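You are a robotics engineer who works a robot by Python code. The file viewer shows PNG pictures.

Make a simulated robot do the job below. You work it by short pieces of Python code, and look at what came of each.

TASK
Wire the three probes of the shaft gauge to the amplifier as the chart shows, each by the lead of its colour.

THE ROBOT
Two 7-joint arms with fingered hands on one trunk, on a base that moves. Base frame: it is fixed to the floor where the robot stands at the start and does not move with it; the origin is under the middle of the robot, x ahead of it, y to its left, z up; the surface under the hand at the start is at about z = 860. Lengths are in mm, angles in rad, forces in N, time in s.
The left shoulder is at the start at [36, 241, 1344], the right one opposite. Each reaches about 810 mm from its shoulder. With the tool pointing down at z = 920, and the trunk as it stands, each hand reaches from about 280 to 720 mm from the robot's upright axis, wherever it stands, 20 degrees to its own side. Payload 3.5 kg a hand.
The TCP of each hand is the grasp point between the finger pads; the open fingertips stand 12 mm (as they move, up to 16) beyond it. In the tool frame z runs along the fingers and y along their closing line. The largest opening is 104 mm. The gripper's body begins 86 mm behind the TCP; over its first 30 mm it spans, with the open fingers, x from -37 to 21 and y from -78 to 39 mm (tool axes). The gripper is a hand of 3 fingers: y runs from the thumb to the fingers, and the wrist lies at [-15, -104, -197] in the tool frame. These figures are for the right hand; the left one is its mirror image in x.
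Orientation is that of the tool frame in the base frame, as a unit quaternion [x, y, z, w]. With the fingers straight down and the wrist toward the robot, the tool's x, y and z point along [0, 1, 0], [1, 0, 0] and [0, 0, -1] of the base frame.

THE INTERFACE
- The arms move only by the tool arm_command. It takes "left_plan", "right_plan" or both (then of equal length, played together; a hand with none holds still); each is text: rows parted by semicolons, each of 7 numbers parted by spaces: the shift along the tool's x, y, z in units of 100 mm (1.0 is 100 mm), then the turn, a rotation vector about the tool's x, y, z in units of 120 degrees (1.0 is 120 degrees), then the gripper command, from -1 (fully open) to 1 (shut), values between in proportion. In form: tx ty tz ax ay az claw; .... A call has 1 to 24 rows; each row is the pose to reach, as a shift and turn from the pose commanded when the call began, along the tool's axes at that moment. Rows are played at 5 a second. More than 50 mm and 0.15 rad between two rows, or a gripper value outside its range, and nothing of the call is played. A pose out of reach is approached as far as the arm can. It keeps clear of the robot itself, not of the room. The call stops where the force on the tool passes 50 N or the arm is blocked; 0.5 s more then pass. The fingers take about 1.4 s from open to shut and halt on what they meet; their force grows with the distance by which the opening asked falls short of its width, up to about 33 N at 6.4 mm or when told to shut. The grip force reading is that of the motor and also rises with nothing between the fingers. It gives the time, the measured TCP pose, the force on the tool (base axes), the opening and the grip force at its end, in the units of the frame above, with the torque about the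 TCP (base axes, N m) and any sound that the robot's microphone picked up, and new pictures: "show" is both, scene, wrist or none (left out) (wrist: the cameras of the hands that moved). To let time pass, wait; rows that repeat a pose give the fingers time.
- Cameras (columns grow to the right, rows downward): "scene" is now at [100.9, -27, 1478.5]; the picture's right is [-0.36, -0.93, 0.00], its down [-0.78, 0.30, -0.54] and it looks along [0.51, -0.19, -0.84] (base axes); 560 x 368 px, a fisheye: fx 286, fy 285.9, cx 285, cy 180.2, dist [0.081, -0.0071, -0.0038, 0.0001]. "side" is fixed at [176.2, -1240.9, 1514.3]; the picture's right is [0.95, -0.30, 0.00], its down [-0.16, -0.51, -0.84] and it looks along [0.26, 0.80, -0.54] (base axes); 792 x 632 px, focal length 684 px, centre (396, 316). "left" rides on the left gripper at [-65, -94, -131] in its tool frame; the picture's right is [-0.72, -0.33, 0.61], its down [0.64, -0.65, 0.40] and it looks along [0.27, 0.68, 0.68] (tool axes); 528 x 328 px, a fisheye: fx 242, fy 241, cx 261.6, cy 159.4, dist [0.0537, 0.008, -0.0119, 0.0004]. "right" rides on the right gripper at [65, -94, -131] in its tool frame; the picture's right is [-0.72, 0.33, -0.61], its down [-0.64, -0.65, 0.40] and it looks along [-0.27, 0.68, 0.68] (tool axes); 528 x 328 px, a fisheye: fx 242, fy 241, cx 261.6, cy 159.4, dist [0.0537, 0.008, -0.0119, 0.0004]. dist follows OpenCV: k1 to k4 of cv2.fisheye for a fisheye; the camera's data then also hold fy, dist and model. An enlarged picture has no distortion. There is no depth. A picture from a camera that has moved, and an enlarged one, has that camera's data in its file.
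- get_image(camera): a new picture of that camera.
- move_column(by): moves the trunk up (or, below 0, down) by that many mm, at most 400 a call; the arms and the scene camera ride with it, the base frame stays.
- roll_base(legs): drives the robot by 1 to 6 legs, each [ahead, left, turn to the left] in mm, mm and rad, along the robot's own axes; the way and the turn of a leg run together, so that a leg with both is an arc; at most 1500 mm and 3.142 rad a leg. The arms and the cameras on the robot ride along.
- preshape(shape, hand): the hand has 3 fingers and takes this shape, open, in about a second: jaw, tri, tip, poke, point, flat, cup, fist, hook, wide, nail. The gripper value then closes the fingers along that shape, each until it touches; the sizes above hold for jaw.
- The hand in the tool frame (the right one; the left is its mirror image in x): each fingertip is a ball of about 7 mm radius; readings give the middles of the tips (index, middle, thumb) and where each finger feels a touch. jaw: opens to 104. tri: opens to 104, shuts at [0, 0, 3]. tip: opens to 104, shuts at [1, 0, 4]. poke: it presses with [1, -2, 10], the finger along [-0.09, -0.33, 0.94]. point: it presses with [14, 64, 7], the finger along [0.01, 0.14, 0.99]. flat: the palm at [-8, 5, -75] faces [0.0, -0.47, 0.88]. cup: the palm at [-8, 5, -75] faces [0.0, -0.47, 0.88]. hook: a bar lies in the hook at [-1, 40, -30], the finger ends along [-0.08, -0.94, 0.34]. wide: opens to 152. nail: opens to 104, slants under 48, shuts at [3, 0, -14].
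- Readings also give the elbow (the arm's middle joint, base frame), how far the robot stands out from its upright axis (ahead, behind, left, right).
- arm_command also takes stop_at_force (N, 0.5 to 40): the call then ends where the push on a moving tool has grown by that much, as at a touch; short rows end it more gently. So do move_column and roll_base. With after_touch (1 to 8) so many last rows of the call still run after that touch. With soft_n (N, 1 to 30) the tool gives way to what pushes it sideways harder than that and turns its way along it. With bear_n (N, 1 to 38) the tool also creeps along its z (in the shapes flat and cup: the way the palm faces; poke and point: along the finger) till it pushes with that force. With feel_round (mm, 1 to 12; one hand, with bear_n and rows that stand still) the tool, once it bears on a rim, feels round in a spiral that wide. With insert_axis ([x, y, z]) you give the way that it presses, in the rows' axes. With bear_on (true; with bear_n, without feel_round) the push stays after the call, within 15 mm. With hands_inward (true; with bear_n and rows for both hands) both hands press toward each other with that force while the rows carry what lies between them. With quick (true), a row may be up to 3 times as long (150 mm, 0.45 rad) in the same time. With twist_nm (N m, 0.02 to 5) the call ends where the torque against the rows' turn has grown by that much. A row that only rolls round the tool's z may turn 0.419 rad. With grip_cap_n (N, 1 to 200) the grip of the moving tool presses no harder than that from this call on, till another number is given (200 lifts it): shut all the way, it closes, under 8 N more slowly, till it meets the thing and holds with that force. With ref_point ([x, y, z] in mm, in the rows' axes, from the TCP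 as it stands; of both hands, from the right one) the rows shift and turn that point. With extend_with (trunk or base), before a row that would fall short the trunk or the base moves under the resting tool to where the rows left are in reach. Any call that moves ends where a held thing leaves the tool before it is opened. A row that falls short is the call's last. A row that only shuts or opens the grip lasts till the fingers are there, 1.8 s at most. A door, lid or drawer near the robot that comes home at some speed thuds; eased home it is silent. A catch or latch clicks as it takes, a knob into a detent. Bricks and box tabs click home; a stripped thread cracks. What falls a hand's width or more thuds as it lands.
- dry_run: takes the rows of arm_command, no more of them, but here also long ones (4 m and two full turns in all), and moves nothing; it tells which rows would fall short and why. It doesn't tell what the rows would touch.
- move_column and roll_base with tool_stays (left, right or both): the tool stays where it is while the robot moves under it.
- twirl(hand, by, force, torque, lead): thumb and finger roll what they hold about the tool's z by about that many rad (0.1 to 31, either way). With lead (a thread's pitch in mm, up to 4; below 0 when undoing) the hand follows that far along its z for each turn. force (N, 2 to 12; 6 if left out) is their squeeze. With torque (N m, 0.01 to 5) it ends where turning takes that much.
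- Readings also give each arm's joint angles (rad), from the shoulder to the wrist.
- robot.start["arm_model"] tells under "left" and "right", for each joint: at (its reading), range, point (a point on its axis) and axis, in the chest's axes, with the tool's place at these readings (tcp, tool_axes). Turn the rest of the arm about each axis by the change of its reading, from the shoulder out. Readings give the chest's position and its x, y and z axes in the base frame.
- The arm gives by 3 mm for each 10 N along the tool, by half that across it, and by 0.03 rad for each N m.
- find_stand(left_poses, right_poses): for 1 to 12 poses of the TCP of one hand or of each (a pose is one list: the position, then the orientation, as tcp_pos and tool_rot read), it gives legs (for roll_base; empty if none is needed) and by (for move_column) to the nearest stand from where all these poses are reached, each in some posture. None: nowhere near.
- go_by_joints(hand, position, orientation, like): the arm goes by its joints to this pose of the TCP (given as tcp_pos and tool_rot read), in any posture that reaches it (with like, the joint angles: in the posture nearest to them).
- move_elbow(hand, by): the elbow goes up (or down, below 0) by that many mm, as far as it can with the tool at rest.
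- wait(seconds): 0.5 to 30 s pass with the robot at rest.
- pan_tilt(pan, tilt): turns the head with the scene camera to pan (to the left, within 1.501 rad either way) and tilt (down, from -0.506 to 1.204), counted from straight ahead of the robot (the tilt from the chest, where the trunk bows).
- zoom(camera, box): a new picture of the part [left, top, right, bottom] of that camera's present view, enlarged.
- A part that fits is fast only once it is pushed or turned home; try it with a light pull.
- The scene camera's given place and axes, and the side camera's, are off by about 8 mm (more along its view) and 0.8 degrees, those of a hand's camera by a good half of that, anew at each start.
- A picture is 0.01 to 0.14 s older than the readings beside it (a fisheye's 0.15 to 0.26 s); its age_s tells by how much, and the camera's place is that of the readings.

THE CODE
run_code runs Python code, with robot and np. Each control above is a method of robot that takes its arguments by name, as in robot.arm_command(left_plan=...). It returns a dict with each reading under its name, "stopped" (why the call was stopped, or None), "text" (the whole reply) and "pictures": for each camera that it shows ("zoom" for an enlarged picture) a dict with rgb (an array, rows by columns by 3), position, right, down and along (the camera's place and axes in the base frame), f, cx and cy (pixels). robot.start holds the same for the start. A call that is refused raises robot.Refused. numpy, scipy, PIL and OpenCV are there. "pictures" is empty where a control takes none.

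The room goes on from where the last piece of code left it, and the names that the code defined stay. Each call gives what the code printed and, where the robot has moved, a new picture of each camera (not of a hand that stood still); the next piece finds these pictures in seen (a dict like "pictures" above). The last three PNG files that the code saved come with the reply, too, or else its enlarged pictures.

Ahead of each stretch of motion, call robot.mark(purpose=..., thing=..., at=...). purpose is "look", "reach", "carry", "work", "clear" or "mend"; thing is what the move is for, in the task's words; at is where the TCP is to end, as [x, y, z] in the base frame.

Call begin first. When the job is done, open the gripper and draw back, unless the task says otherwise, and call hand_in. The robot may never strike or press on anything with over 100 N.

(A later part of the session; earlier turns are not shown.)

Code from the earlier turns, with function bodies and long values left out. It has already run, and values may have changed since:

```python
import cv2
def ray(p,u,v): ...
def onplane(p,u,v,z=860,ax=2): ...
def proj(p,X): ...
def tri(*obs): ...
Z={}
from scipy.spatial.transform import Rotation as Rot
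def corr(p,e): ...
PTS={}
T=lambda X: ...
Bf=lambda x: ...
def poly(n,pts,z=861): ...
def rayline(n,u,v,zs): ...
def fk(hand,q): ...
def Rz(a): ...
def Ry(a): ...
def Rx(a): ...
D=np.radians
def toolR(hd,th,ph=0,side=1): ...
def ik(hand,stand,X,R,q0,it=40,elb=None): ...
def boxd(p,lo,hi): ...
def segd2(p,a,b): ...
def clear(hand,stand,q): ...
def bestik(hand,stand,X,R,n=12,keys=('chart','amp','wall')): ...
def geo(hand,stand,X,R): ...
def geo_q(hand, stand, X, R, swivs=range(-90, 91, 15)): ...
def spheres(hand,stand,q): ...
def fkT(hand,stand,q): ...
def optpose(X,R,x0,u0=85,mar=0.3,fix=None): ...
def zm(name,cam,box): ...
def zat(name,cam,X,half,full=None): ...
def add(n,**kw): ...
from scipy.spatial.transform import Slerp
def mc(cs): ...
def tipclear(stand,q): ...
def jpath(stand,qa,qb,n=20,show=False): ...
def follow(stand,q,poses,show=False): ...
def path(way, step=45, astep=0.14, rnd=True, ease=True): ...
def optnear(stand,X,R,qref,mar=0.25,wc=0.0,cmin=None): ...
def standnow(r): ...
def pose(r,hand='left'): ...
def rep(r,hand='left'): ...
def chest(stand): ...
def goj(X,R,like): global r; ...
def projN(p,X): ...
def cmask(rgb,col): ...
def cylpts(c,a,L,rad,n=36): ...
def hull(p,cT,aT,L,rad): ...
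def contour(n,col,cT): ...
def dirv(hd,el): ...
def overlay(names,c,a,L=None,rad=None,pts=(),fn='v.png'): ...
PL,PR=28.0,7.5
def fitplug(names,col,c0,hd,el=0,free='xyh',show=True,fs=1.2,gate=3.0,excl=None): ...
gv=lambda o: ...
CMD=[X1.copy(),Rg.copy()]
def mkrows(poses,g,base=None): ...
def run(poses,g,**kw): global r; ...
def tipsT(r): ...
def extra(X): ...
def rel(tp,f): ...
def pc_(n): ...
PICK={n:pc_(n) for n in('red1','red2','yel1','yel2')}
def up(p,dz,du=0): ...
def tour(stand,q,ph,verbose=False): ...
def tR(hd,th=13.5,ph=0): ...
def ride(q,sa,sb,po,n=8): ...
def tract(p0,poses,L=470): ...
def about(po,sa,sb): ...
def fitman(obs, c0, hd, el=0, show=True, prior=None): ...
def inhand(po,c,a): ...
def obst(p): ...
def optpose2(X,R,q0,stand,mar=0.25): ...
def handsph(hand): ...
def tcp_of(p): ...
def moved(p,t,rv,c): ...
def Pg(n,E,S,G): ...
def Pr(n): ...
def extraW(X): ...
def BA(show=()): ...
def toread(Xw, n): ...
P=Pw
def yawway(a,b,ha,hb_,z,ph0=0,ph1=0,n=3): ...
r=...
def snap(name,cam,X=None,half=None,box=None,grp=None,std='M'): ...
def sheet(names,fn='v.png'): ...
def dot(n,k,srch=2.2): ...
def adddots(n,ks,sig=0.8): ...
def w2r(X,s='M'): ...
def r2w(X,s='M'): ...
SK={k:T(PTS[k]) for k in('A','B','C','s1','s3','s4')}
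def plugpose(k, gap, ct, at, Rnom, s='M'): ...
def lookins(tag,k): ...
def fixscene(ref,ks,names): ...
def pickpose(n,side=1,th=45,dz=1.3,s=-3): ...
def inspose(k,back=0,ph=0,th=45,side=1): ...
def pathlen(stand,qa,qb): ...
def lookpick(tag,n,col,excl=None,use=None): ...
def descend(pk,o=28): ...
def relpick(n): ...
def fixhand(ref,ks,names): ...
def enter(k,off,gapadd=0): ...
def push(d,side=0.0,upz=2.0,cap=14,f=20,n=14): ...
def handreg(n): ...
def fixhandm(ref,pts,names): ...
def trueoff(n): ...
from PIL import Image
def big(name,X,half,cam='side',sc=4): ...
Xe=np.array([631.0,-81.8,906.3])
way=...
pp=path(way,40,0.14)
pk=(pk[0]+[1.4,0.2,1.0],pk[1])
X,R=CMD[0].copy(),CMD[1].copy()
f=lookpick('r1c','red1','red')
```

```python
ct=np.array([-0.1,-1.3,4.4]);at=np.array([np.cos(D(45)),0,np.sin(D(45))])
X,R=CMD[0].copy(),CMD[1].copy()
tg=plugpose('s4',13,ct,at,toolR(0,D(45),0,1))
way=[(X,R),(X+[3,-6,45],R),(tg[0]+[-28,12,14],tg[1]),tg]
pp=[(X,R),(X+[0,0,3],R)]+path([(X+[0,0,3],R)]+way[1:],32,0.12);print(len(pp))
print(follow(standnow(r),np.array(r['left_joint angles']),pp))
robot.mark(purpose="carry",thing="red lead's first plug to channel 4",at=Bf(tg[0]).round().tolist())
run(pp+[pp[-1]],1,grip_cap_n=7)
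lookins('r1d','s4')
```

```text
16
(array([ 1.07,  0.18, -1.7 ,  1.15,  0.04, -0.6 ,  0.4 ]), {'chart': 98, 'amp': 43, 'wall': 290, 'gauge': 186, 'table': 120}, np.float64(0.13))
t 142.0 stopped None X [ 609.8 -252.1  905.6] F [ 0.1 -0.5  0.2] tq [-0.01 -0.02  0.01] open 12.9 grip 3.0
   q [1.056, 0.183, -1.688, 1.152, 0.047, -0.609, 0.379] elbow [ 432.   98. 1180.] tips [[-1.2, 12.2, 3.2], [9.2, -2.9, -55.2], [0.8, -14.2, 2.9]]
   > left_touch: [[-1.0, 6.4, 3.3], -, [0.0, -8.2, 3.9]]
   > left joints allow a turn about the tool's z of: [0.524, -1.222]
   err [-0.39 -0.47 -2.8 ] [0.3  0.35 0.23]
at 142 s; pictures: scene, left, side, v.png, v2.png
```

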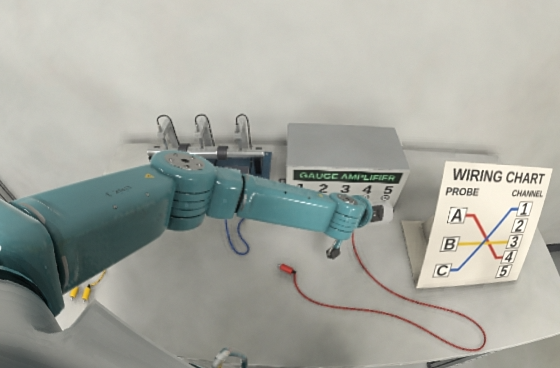

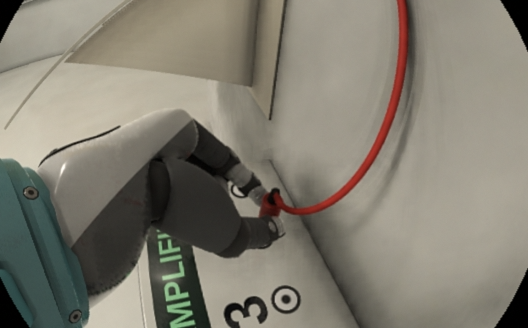

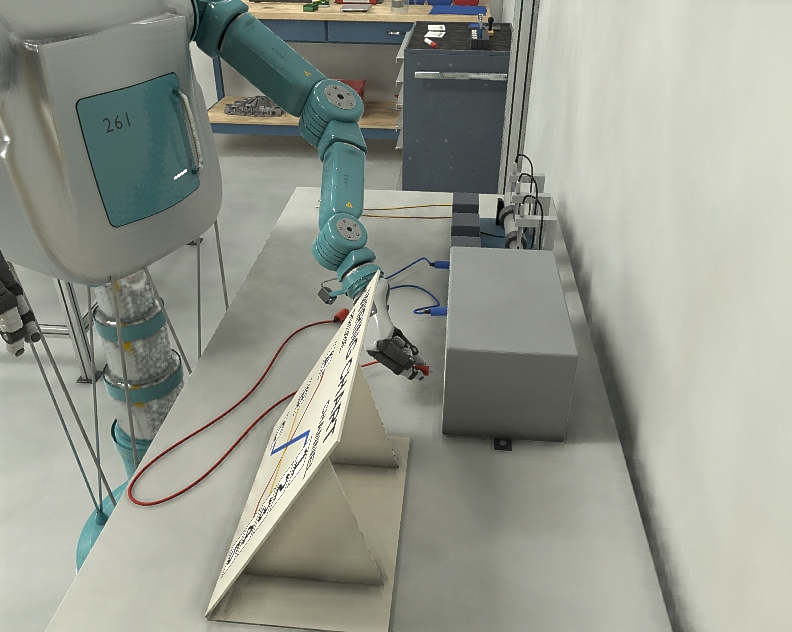

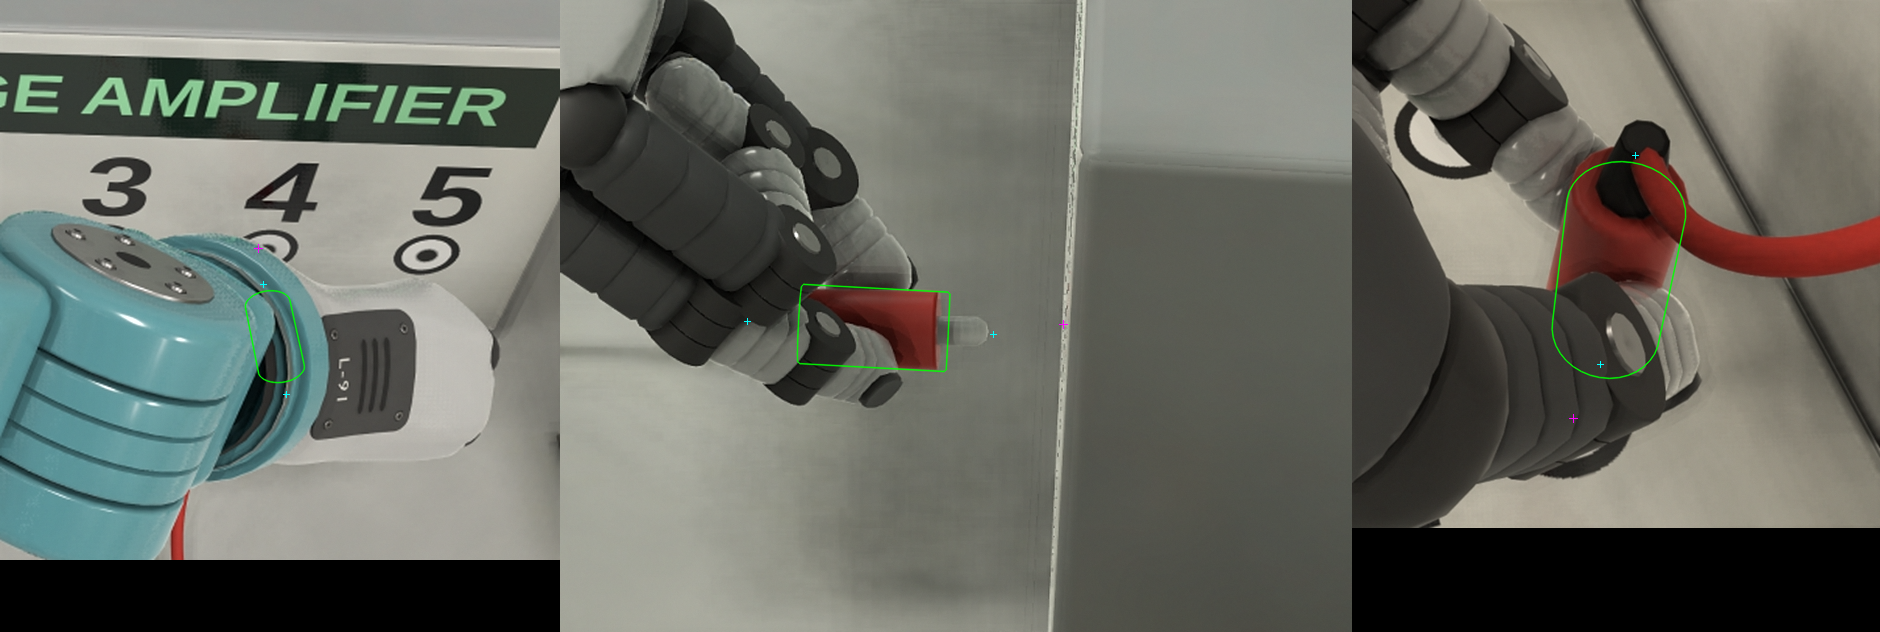

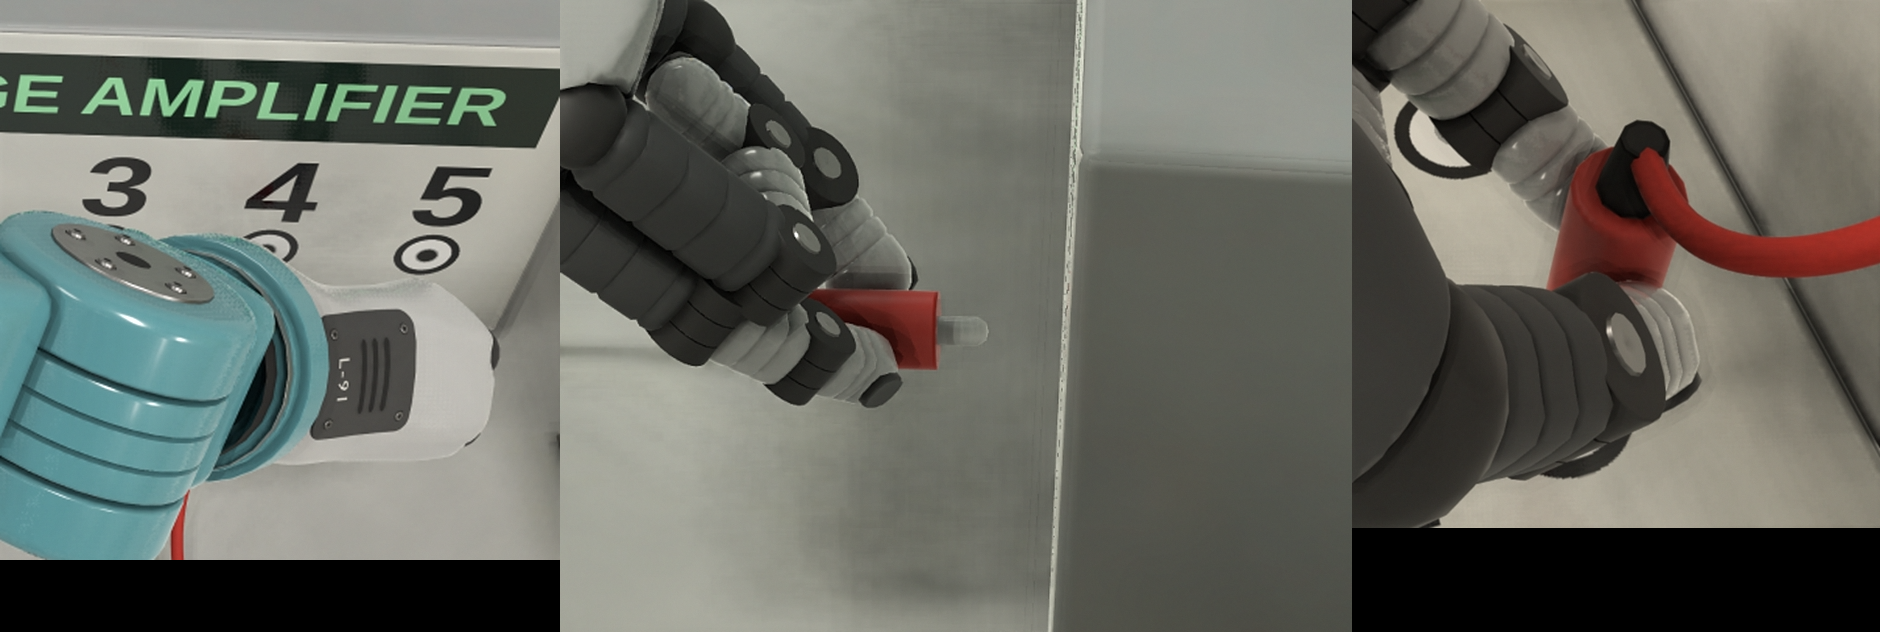

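```python
print({k:np.round(v,1) for k,v in PTS.items()})
snap('lr1d_w','left',box=[190,150,350,328],grp='lr1d')
Image.fromarray(Z['lr1d_w']['rgb']).resize((1056,1056)).save('v.png');print(Z['lr1d_w']['rgb'].shape)
```

```text
{'A': array([716.7,  27.6, 905.7]), 'B': array([674.1, -73.2, 905.6]), 'C': array([ 631.1, -174.5,  905.6]), 's1': array([ 565.8, -329.7,  905.2]), 's2': array([ 543.8, -380.8,  905.2]), 's3': array([ 521.8, -432.5,  905.2]), 's4': array([ 499.7, -484.4,  905.2]), 's5': array([ 477.7, -535.8,  905.2]), 'screwFR': array([ 620. , -241.9,  876.6]), 'screwFL': array([758.2,  82.5, 876.5]), 'tabL': array([ 664.6, -317.6,  864.4]), 'ampTFL': array([ 581.3, -297.4, 1008.3]), 'ampTFR': array([ 464.7, -569.6, 1008.1]), 'ampTBL': array([ 734.8, -362.1, 1008.2]), 'ampTBR': array([ 618.6, -636.2, 1008. ]), 'ampBFR': array([ 465. , -569.7,  862.1]), 'red1tip': array([ 449.1, -243.1,  866.6]), 'red1end': array([ 414.5, -275.6,  868.1]), 'red2tip': array([ 421.9, -213.9,  867.3]), 'red2end': array([ 387.2, -246.4,  868. ]), 'yel1tip': array([478.6, 296.3, 868.8]), 'yel1end': array([523.1, 281.1, 868. ]), 'yel2tip': array([464.5, 260.1, 868.9]), 'yel2end': array([508.9, 244.5, 868. ]), 'blu1end': array([ 508.7, -709. ,  867.9]), 'blu2end': array([ 471.5, -702.1,  868. ]), 'blu1tip': array([ 517.9, -662.5,  867.4]), 'blu2tip': array([ 481. , -655.4,  867.6]), 'chartTL': array([ 381.1, -547.4, 1124.8]), 'tabR': array([ 536.7, -614.6,  864.4]), 'chartBL': array([ 418.8, -562.9,  862.1]), 'tipI': array([ 525.7, -697.1,  896.8]), 'tipM': array([ 529.7, -681.5,  901.6]), 'blu2endb': array([ 469.9, -697.2,  867.2]), 'gusset': array([ 386.4, -612.7,  860.7]), 'b1end': array([ 432.9, -634.3,  874.7]), 'b1tip': array([ 406.1, -597.9,  865.6])}
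(528, 528, 3)
at 142 s; pictures: v.png
```

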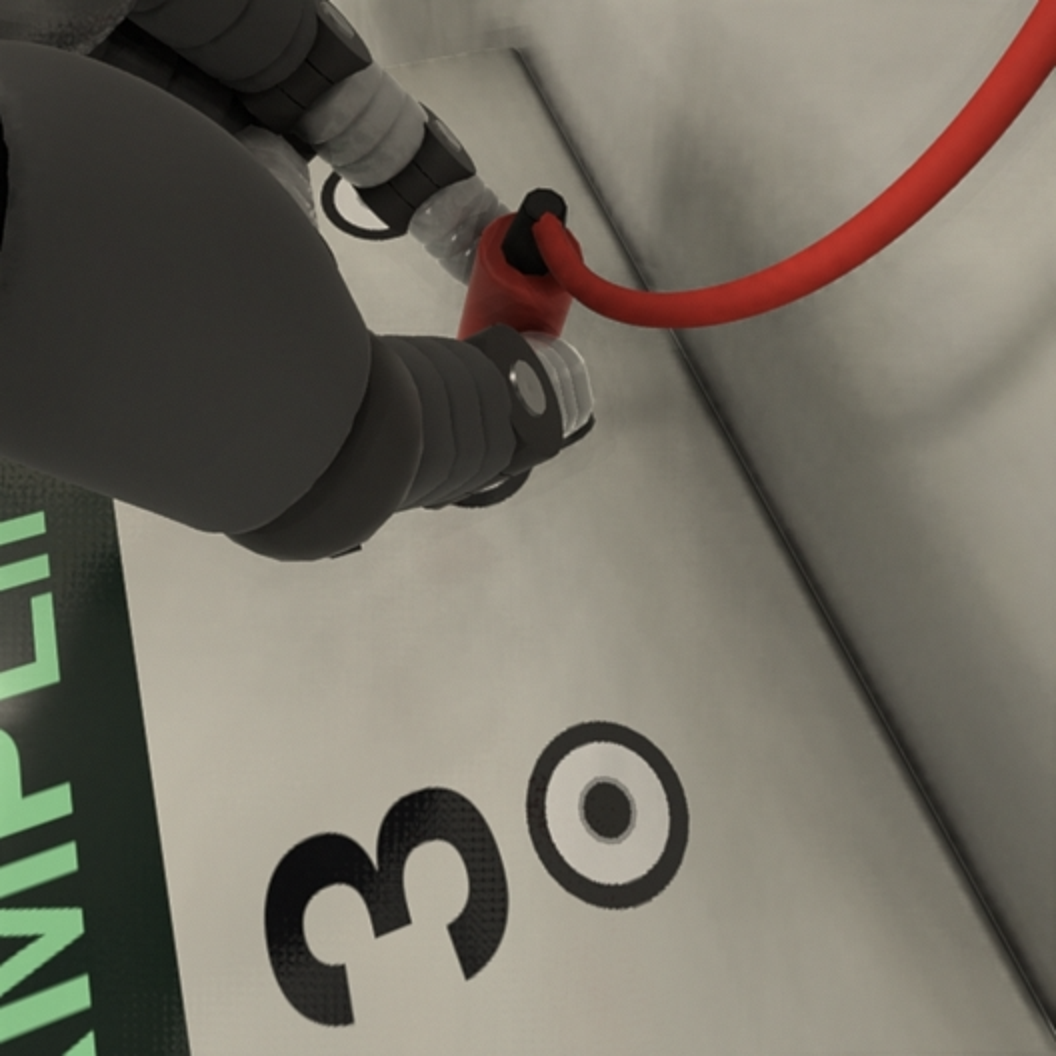

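```python
def rings(n,ks,rads=(3,10.2,12.8),fn='v.png',sc=2,plug=None):
    p=P(n);im=cv2.resize(p['rgb'],None,fx=sc,fy=sc,interpolation=cv2.INTER_CUBIC);t=np.linspace(0,2*np.pi,60)
    for k in ks:
        c=T(PTS[k])
        for rad in rads:
            uv=np.array([proj(p,Bf(c+rad*np.array([0,np.cos(a),np.sin(a)]))) for a in t]);uv=(uv+0.5)*sc-0.5
            cv2.polylines(im,[(uv*8).round().astype(np.int32)],True,(255,255,0),1,cv2.LINE_AA,3)
    for X in ('ampBFR',):
        cv2.drawMarker(im,tuple(int(round(t*sc)) for t in proj(p,PTS[X])),(255,0,255),cv2.MARKER_CROSS,9)
    if plug is not None:
        c,a=plug;uv,H=hull(p,c,a,PL,PR);uv=(uv+0.5)*sc-0.5;cv2.polylines(im,[(uv[H.vertices]*8).round().astype(np.int32)],True,(0,255,0),1,cv2.LINE_AA,3)
        for X in [c+a*(PL/2+8.3),c-a*(PL/2+9.8)]: cv2.drawMarker(im,tuple(int(round((t+.5)*sc-.5)) for t in proj(p,Bf(X))),(0,255,255),cv2.MARKER_CROSS,9)
    Image.fromarray(im).save(fn)
print(proj(P('lr1d_w'),PTS['s3']))
fixhandm('lr1d_w',{'s3':(303.3,404.6)},['lr1d_p'])
rings('lr1d_w',['s3','s4','s5'])
Image.fromarray(Z['lr1d_p']['rgb'][80:340,160:400]).resize((960,1040),Image.BICUBIC).save('v2.png')
Image.fromarray(Z['sider1d']['rgb'][270:390,230:470]).resize((1200,600),Image.BICUBIC).save('v3.png')
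```

```text
[310.64 412.54]
hand fix [ 0.2  2.3 -1.2] [[-0.0, 0.0]]
at 142 s; pictures: v.png, v2.png, v3.png
```

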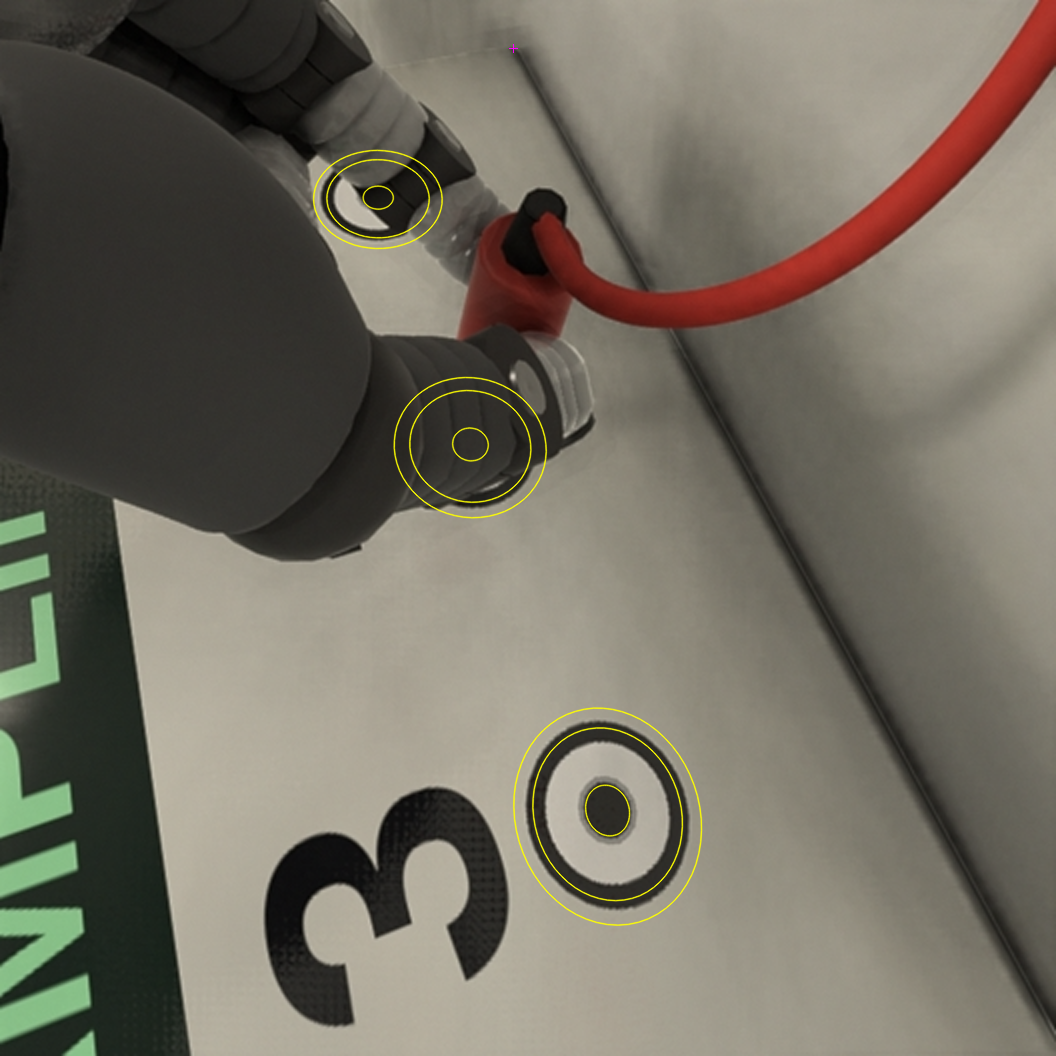

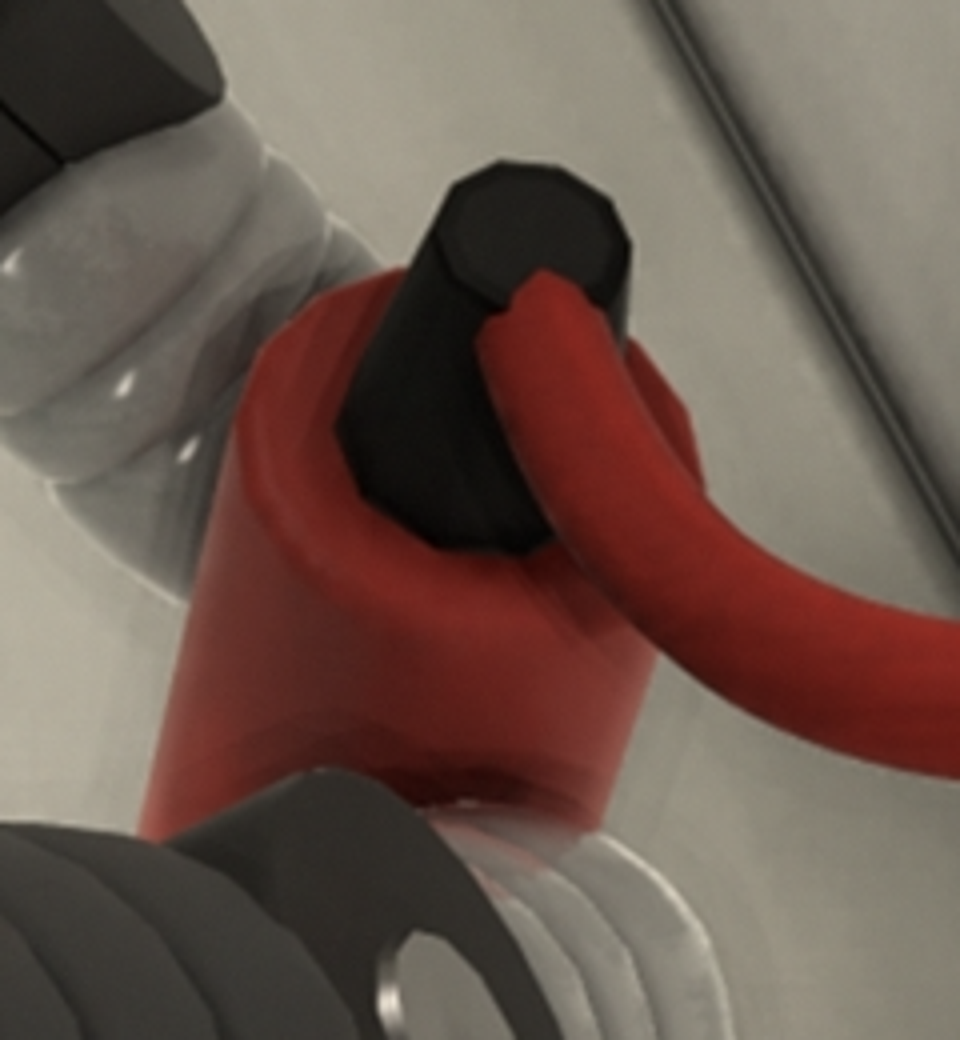

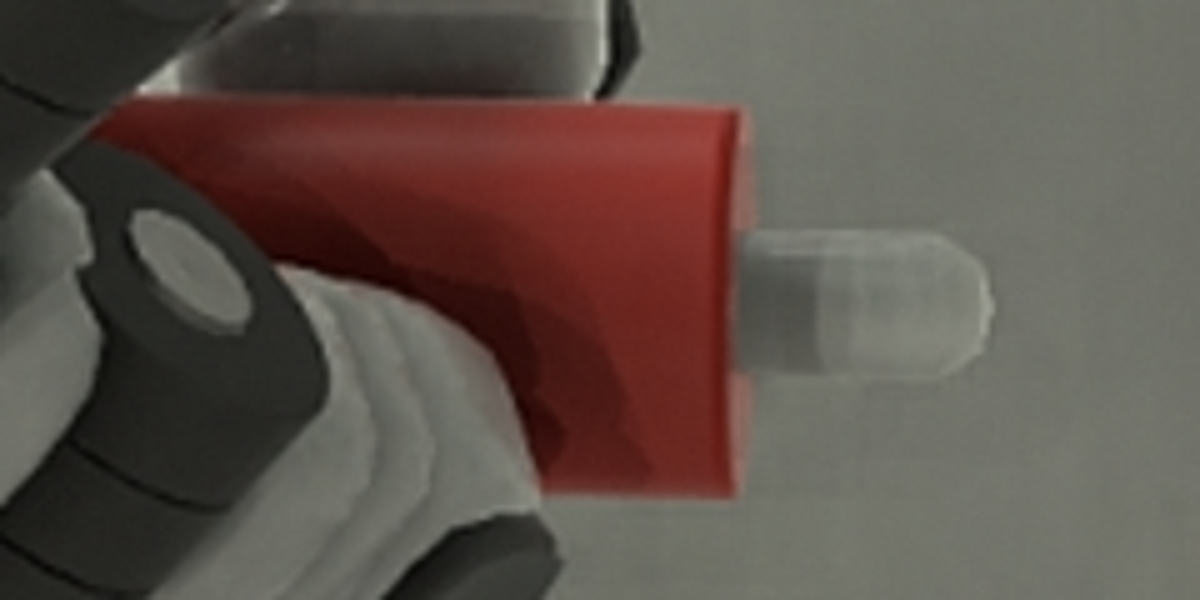

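```python
def cv(pts,off,sc): return [((u+.5)/sc-.5+off[0],(v+.5)/sc-.5+off[1]) for u,v in pts]
obs={'lr1d_p':dict(sil=cv([(143,820),(188,600),(238,420),(262,350),(328,293),(395,268),(605,825),(657,665),(692,420)],(160,80),4),end=cv([(535,235)],(160,80),4)[0]),
     'sider1d':dict(sil=cv([(140,97),(450,101),(700,106),(560,494),(720,497),(753,170),(750,440)],(230,270),5),tip=cv([(993,307)],(230,270),5)[0])}
X,R=pose(r)
c,a=fitman(obs,r2w(X+R@ct),0,0)
print('tip off',c+a*22.3-SK['s4'],'pred',r2w(X+R@ct)+R@at*22.3-SK['s4'])
print('tips',[r2w(t).round(1) for t in tipsT(r)[[0,2]]],trueoff('lr1d_p'))
```

```text
fit [ 611.18 -252.35  901.27] hd,el [-0.9  3.4] rms 0.23
tip off [-14.91   0.17  -2.63] pred [-13.42  -0.3   -2.95]
tips [array([ 611. , -266.8,  902.4]), array([ 612.2, -240.4,  904.2])] [ 0.11  0.06 -1.17]
at 142 s; pictures: v.png
```

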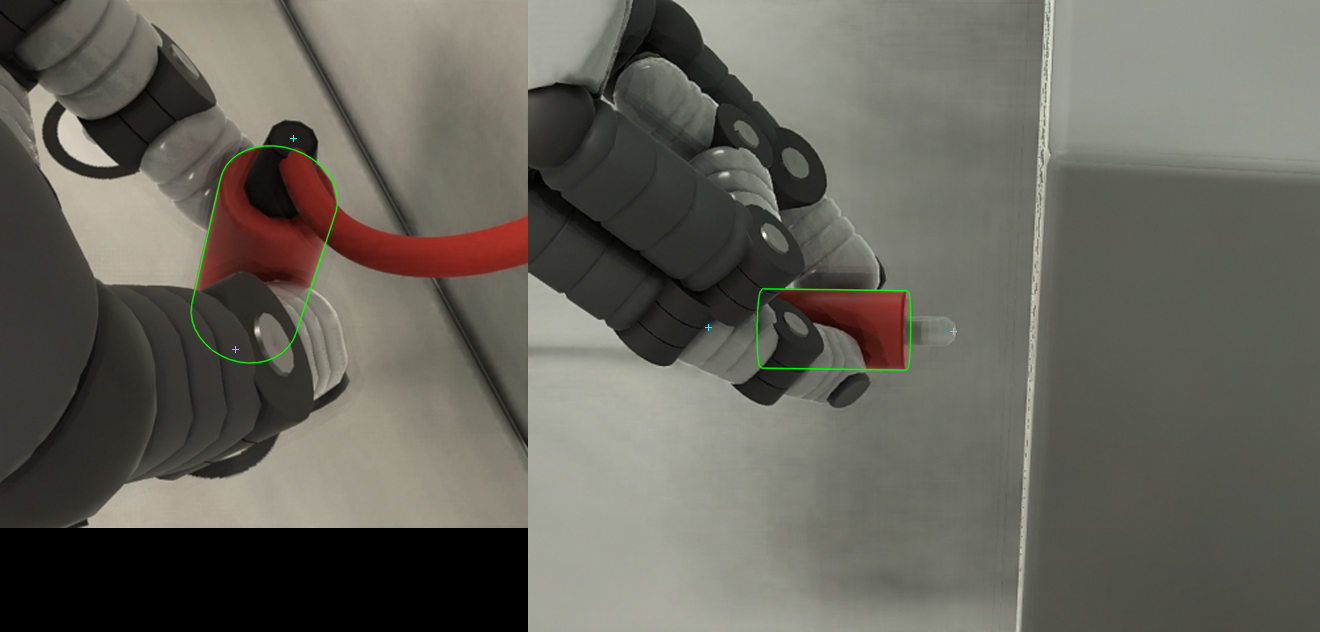

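```python
def correct(c,a,k,gap,extra=(0,0,0),frac=1.0):
    # commanded pose that brings the measured plug (c,a) to gap before socket k, along +u
    Xm,Rm=pose(r);tip=c+a*22.3;ax=np.cross(a,[1,0,0]);dR=Rot.from_rotvec(frac*ax/np.linalg.norm(ax)*np.arcsin(np.linalg.norm(ax))).as_matrix()
    v=r2w(Xm)-tip;newtip=SK[k]-[gap,0,0]+extra
    return CMD[0]+(newtip+dR@v)-r2w(Xm),dR@CMD[1]
def lin(a,b,ts): 
    sl=Slerp([0,1],Rot.from_matrix([a[1],b[1]]));return [(a[0]+(b[0]-a[0])*t,sl(t).as_matrix()) for t in ts]
X,R=pose(r);ct,at=inhand((X,R),w2r(c)-[0.11,0.06,-1.17],a)
tg=correct(c,a,'s4',4.5);print(tg[0]-CMD[0])
run(lin(CMD,tg,(.25,.6,.9,1,1)),1,grip_cap_n=9)
lookins('r1e','s4');snap('lr1e_w','left',box=[190,150,350,328],grp='lr1e')
print(proj(P('lr1e_w'),PTS['s3']))
Image.fromarray(Z['lr1e_w']['rgb']).resize((1056,1056)).save('v.png')
Image.fromarray(Z['lr1e_p']['rgb'][80:340,160:400]).resize((960,1040),Image.BICUBIC).save('v2.png')
Image.fromarray(Z['sider1e']['rgb'][270:390,290:530]).resize((1200,600),Image.BICUBIC).save('v3.png')
```

```text
in hand [-1.19 -2.16  3.28] pitch 41.2 yaw 1.1
[10.67 -0.54  4.03]
t 143.1 stopped None X [ 619.3 -254.2  911. ] F [ 1.2 -0.2  0.4] tq [-0.01  0.01  0.03] open 12.5 grip 4.2
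   q [1.101, 0.18, -1.703, 1.119, 0.182, -0.567, 0.332] elbow [ 439.   97. 1188.] tips [[-1.2, 12.2, 3.2], [9.2, -2.9, -55.2], [0.4, -13.4, 3.1]]
   > left_touch: [[-1.7, 6.9, 3.6], -, [-1.1, -6.8, 3.8]]
   > left joints allow a turn about the tool's z of: [0.349, -1.396]
   err [-1.61 -2.02 -1.43] [ 0.01  0.05 -0.3 ]
[327.56 397.7 ]
at 143 s; pictures: scene, left, side, v.png, v2.png, v3.png
```

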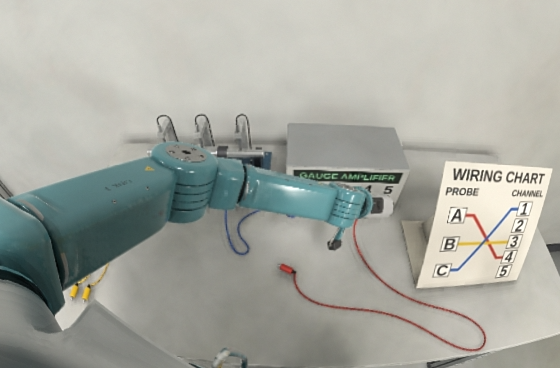

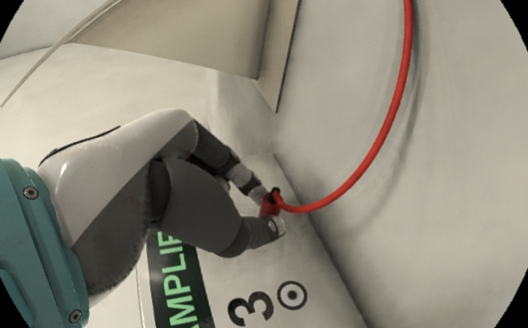

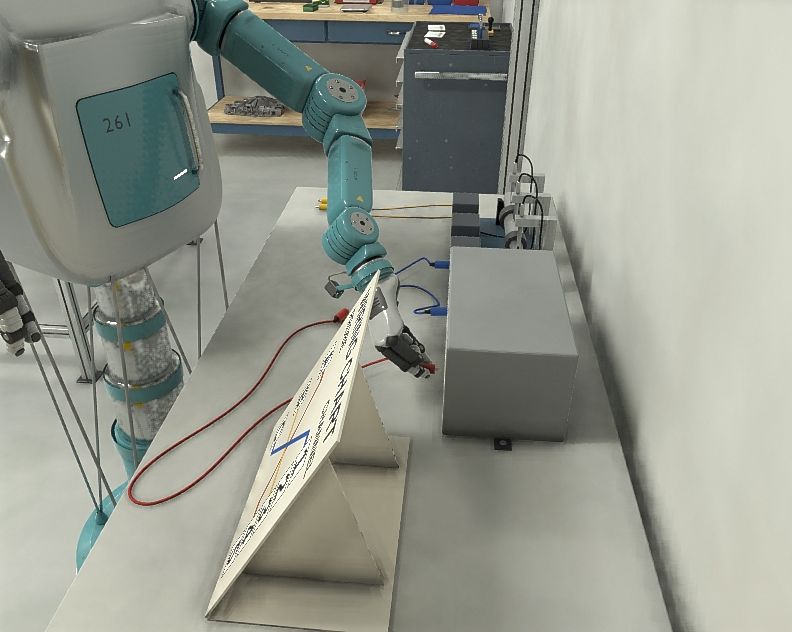

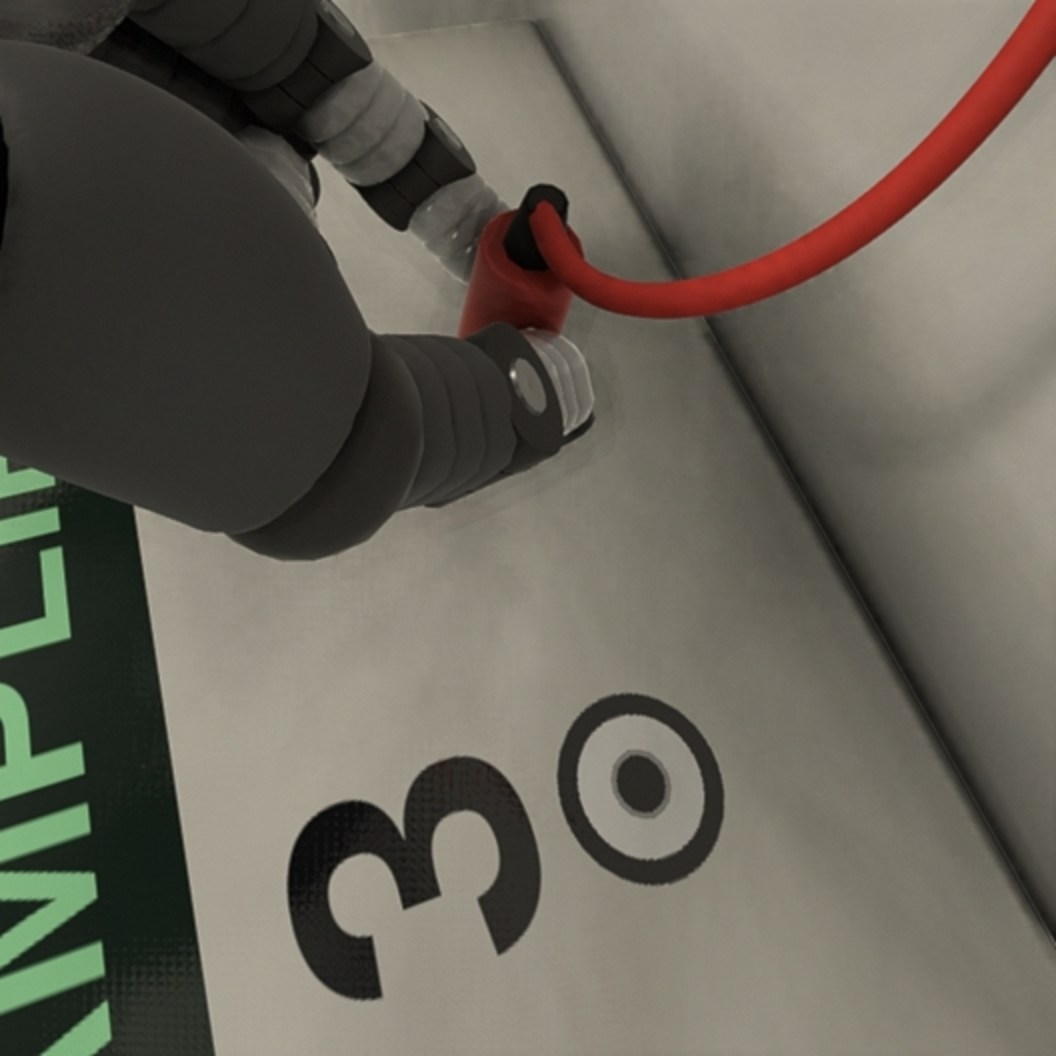

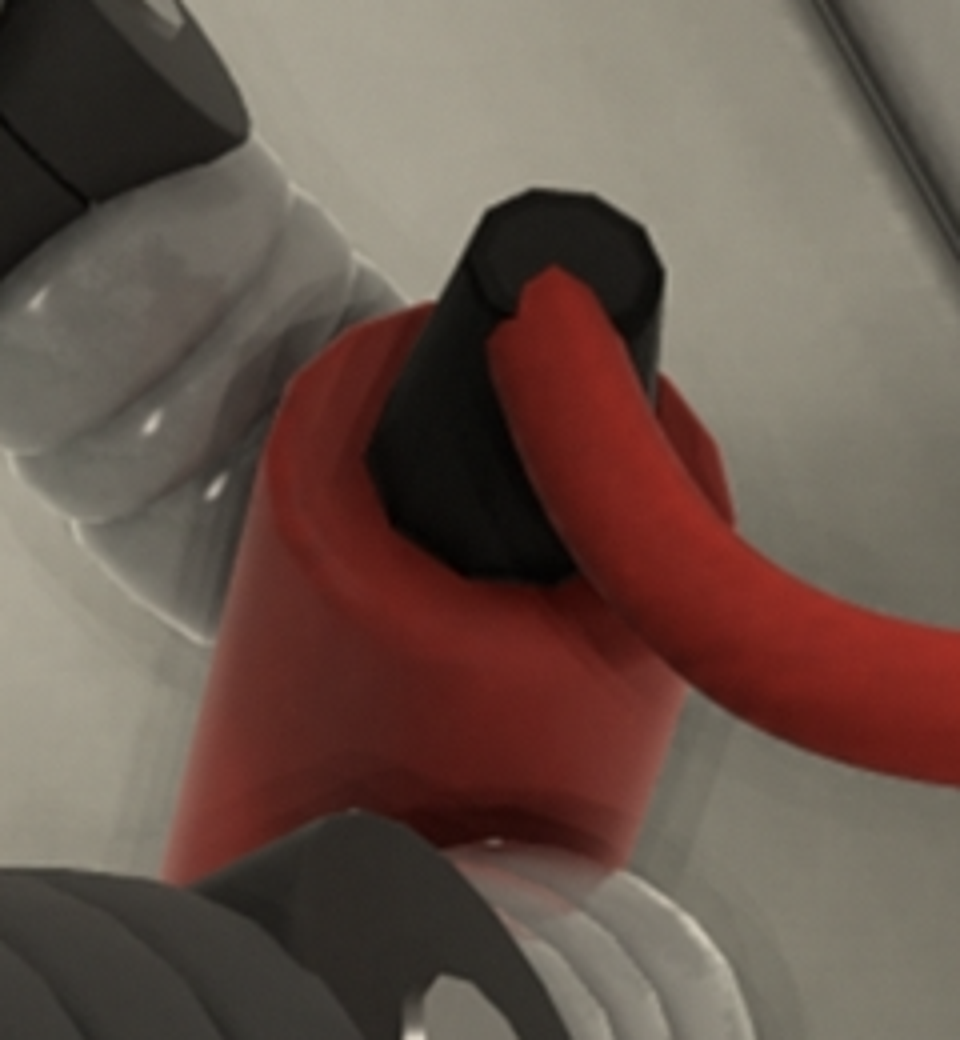

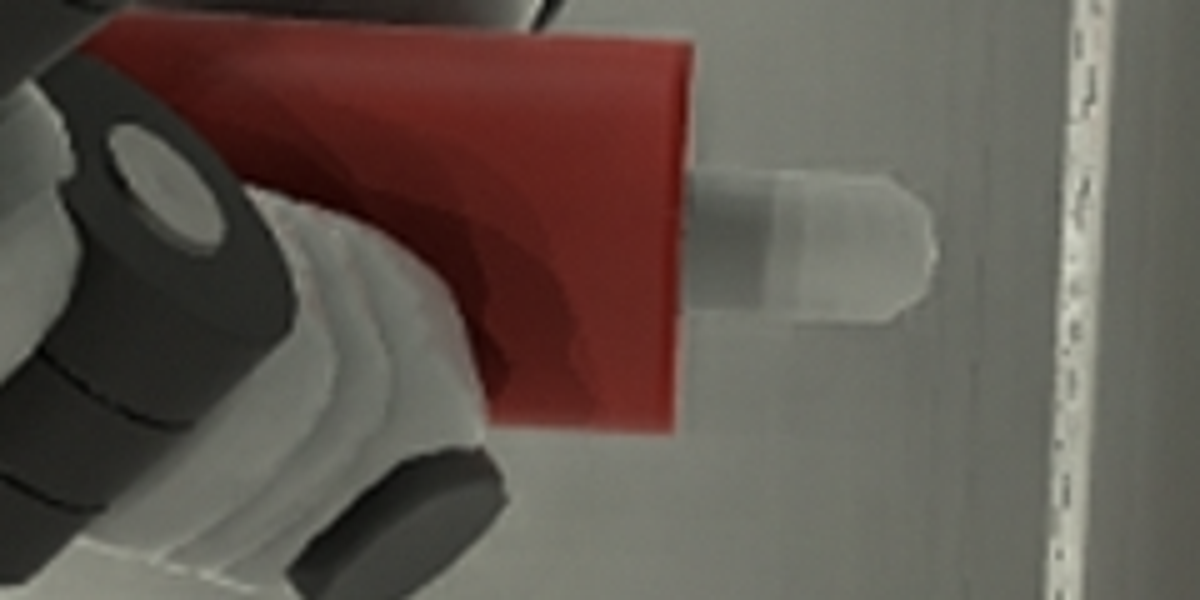

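```python
fixhandm('lr1e_w',{'s3':(320.3,391.5)},['lr1e_p'])
obs={'lr1e_p':dict(sil=cv([(163,870),(213,645),(266,450),(290,378),(355,325),(425,301),(627,865),(688,695),(722,450)],(160,80),4),end=cv([(566,262)],(160,80),4)[0]),
     'sider1e':dict(sil=cv([(130,13),(400,28),(670,42),(500,426),(660,434),(690,110),(678,380)],(290,270),5),tip=cv([(936,250)],(290,270),5)[0])}
X,R=pose(r)
c,a=fitman(obs,r2w(X+R@ct),0,0)
print('tip off',c+a*22.3-SK['s4'],'pred',r2w(X+R@ct)+R@at*22.3-SK['s4'])
print('tips',[r2w(t).round(1) for t in tipsT(r)[[0,2]]],trueoff('lr1e_p'))
rings('lr1e_w',['s3','s4','s5'],rads=(3,11),plug=(c,a),fn='v2.png')
```

```text
hand fix [-0.   1.9 -1.2] [[-0.0, 0.0]]
fit [ 620.13 -253.17  906.04] hd,el [-0.6  0.6] rms 0.26
tip off [-5.92 -0.51  1.04] pred [-5.72 -1.86  2.66]
tips [array([ 620.4, -268.9,  907.8]), array([ 621.3, -243.3,  909. ])] [-0.09 -0.38 -1.22]
at 143 s; pictures: v.png, v2.png
```

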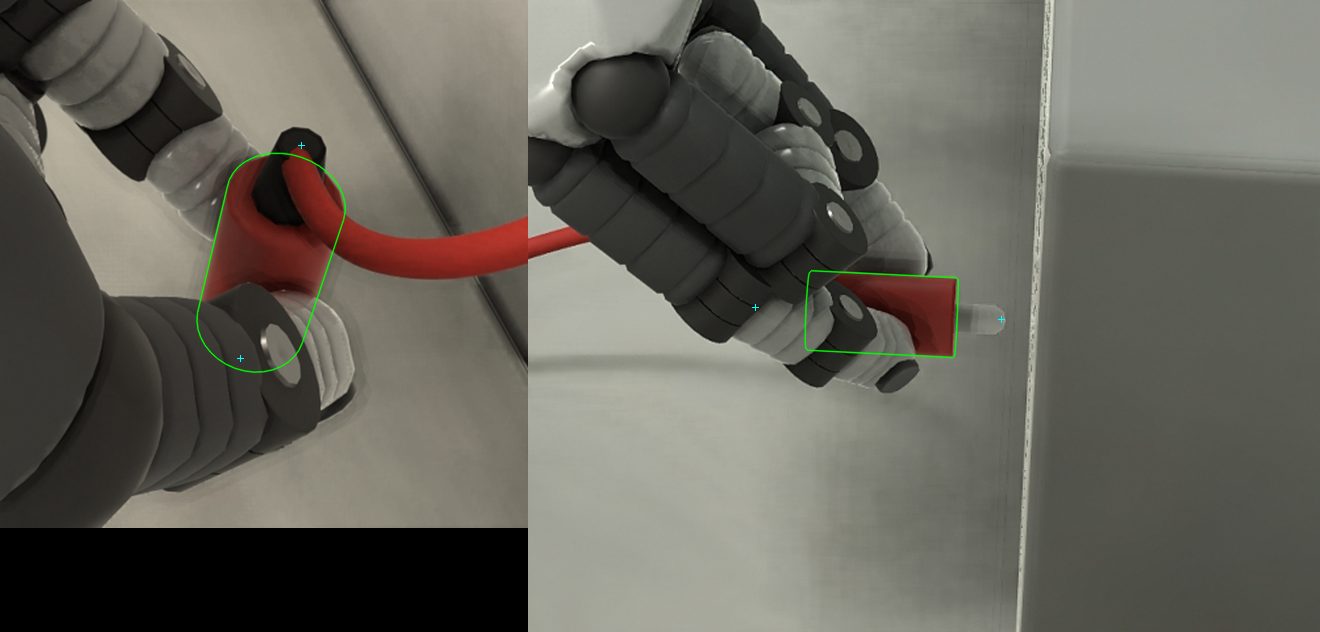

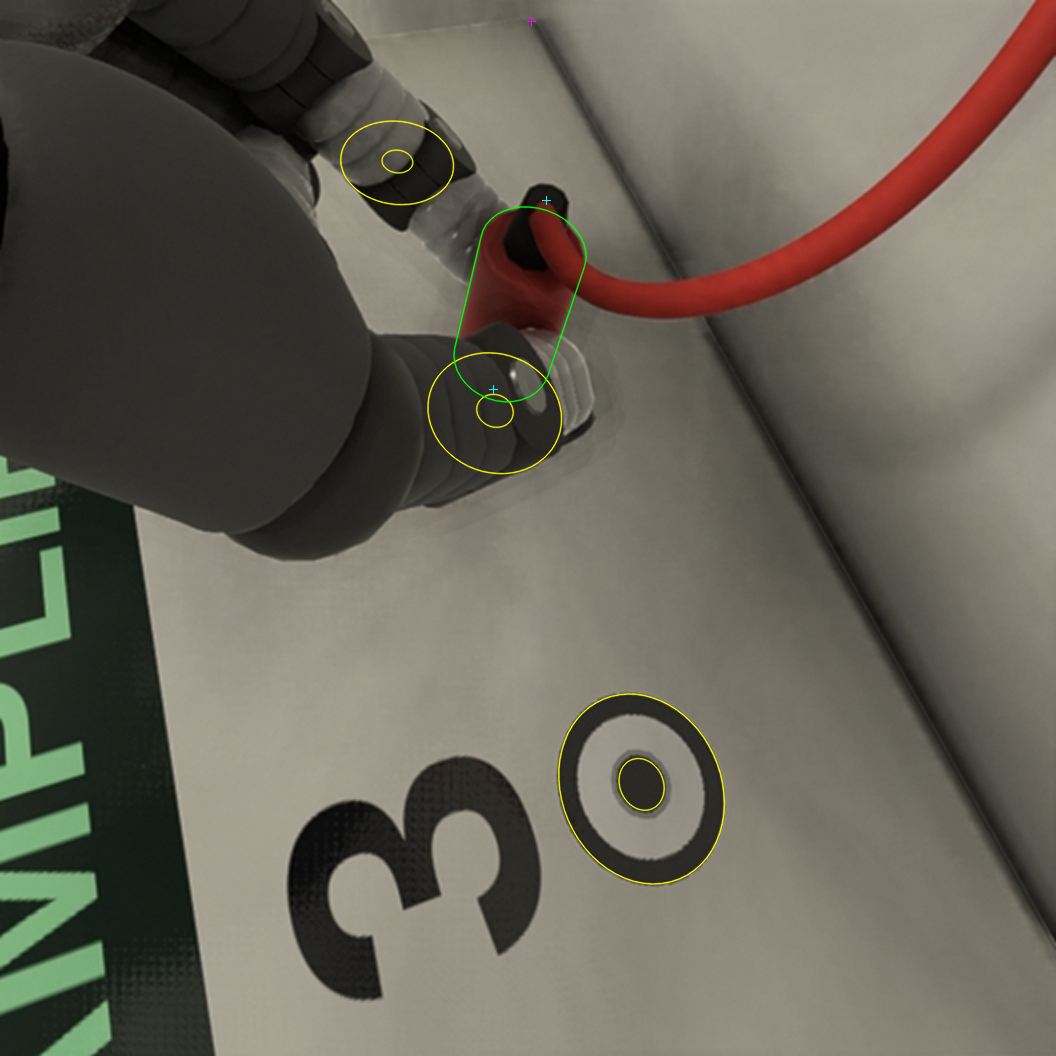

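```python
robot.mark(purpose="work",thing="red lead's first plug into channel 4",at=Bf(pose(r)[0]+[14,0.5,-1]).round().tolist())
enter('s4',np.array([-5.9,-0.6,0.9]))
def sidecrop(tag,k,fn='c.png',box=(250,250,530,400),sc=4):
    snap('side%s'%tag,'side',SK[k]+[-20,0,0],40);im=Z['side%s'%tag]['rgb'][box[1]:box[3],box[0]:box[2]]
    Image.fromarray(im).resize((im.shape[1]*sc,im.shape[0]*sc),Image.BICUBIC).save(fn)
sidecrop('r1f','s4')
```

```text
t 145.1 stopped stopped in row 8 (left hand): the force on the tool changed by as much as was asked; the commanded pose now lies on the row's line, as far along as the tool got X [ 627.3 -252.6  910.7] F [-0.7 -0.4  0.8] tq [0.01 0.05 0.01] open 12.6 grip 9.3
   q [1.107, 0.171, -1.705, 1.079, 0.202, -0.536, 0.314] elbow [ 438.   94. 1191.] tips [[-0.7, 12.7, 2.6], [8.3, -2.2, -57.9], [0.4, -13.4, 3.1]]
   > left_touch: [[-0.9, 6.4, 3.4], -, [-0.9, -7.8, 3.7]]
   > left joints allow a turn about the tool's z of: [0.349, -1.396]
   > stopped in row 8 (left hand): the force on the tool changed by as much as was asked; the commanded pose now lies on the row's line, as far along as the tool got
   err [-7.47 -1.09 -0.83] [ 0.01  0.05 -0.3 ]
pin depth by travel 2.1
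at 145 s; pictures: scene, left, side, c.png
```

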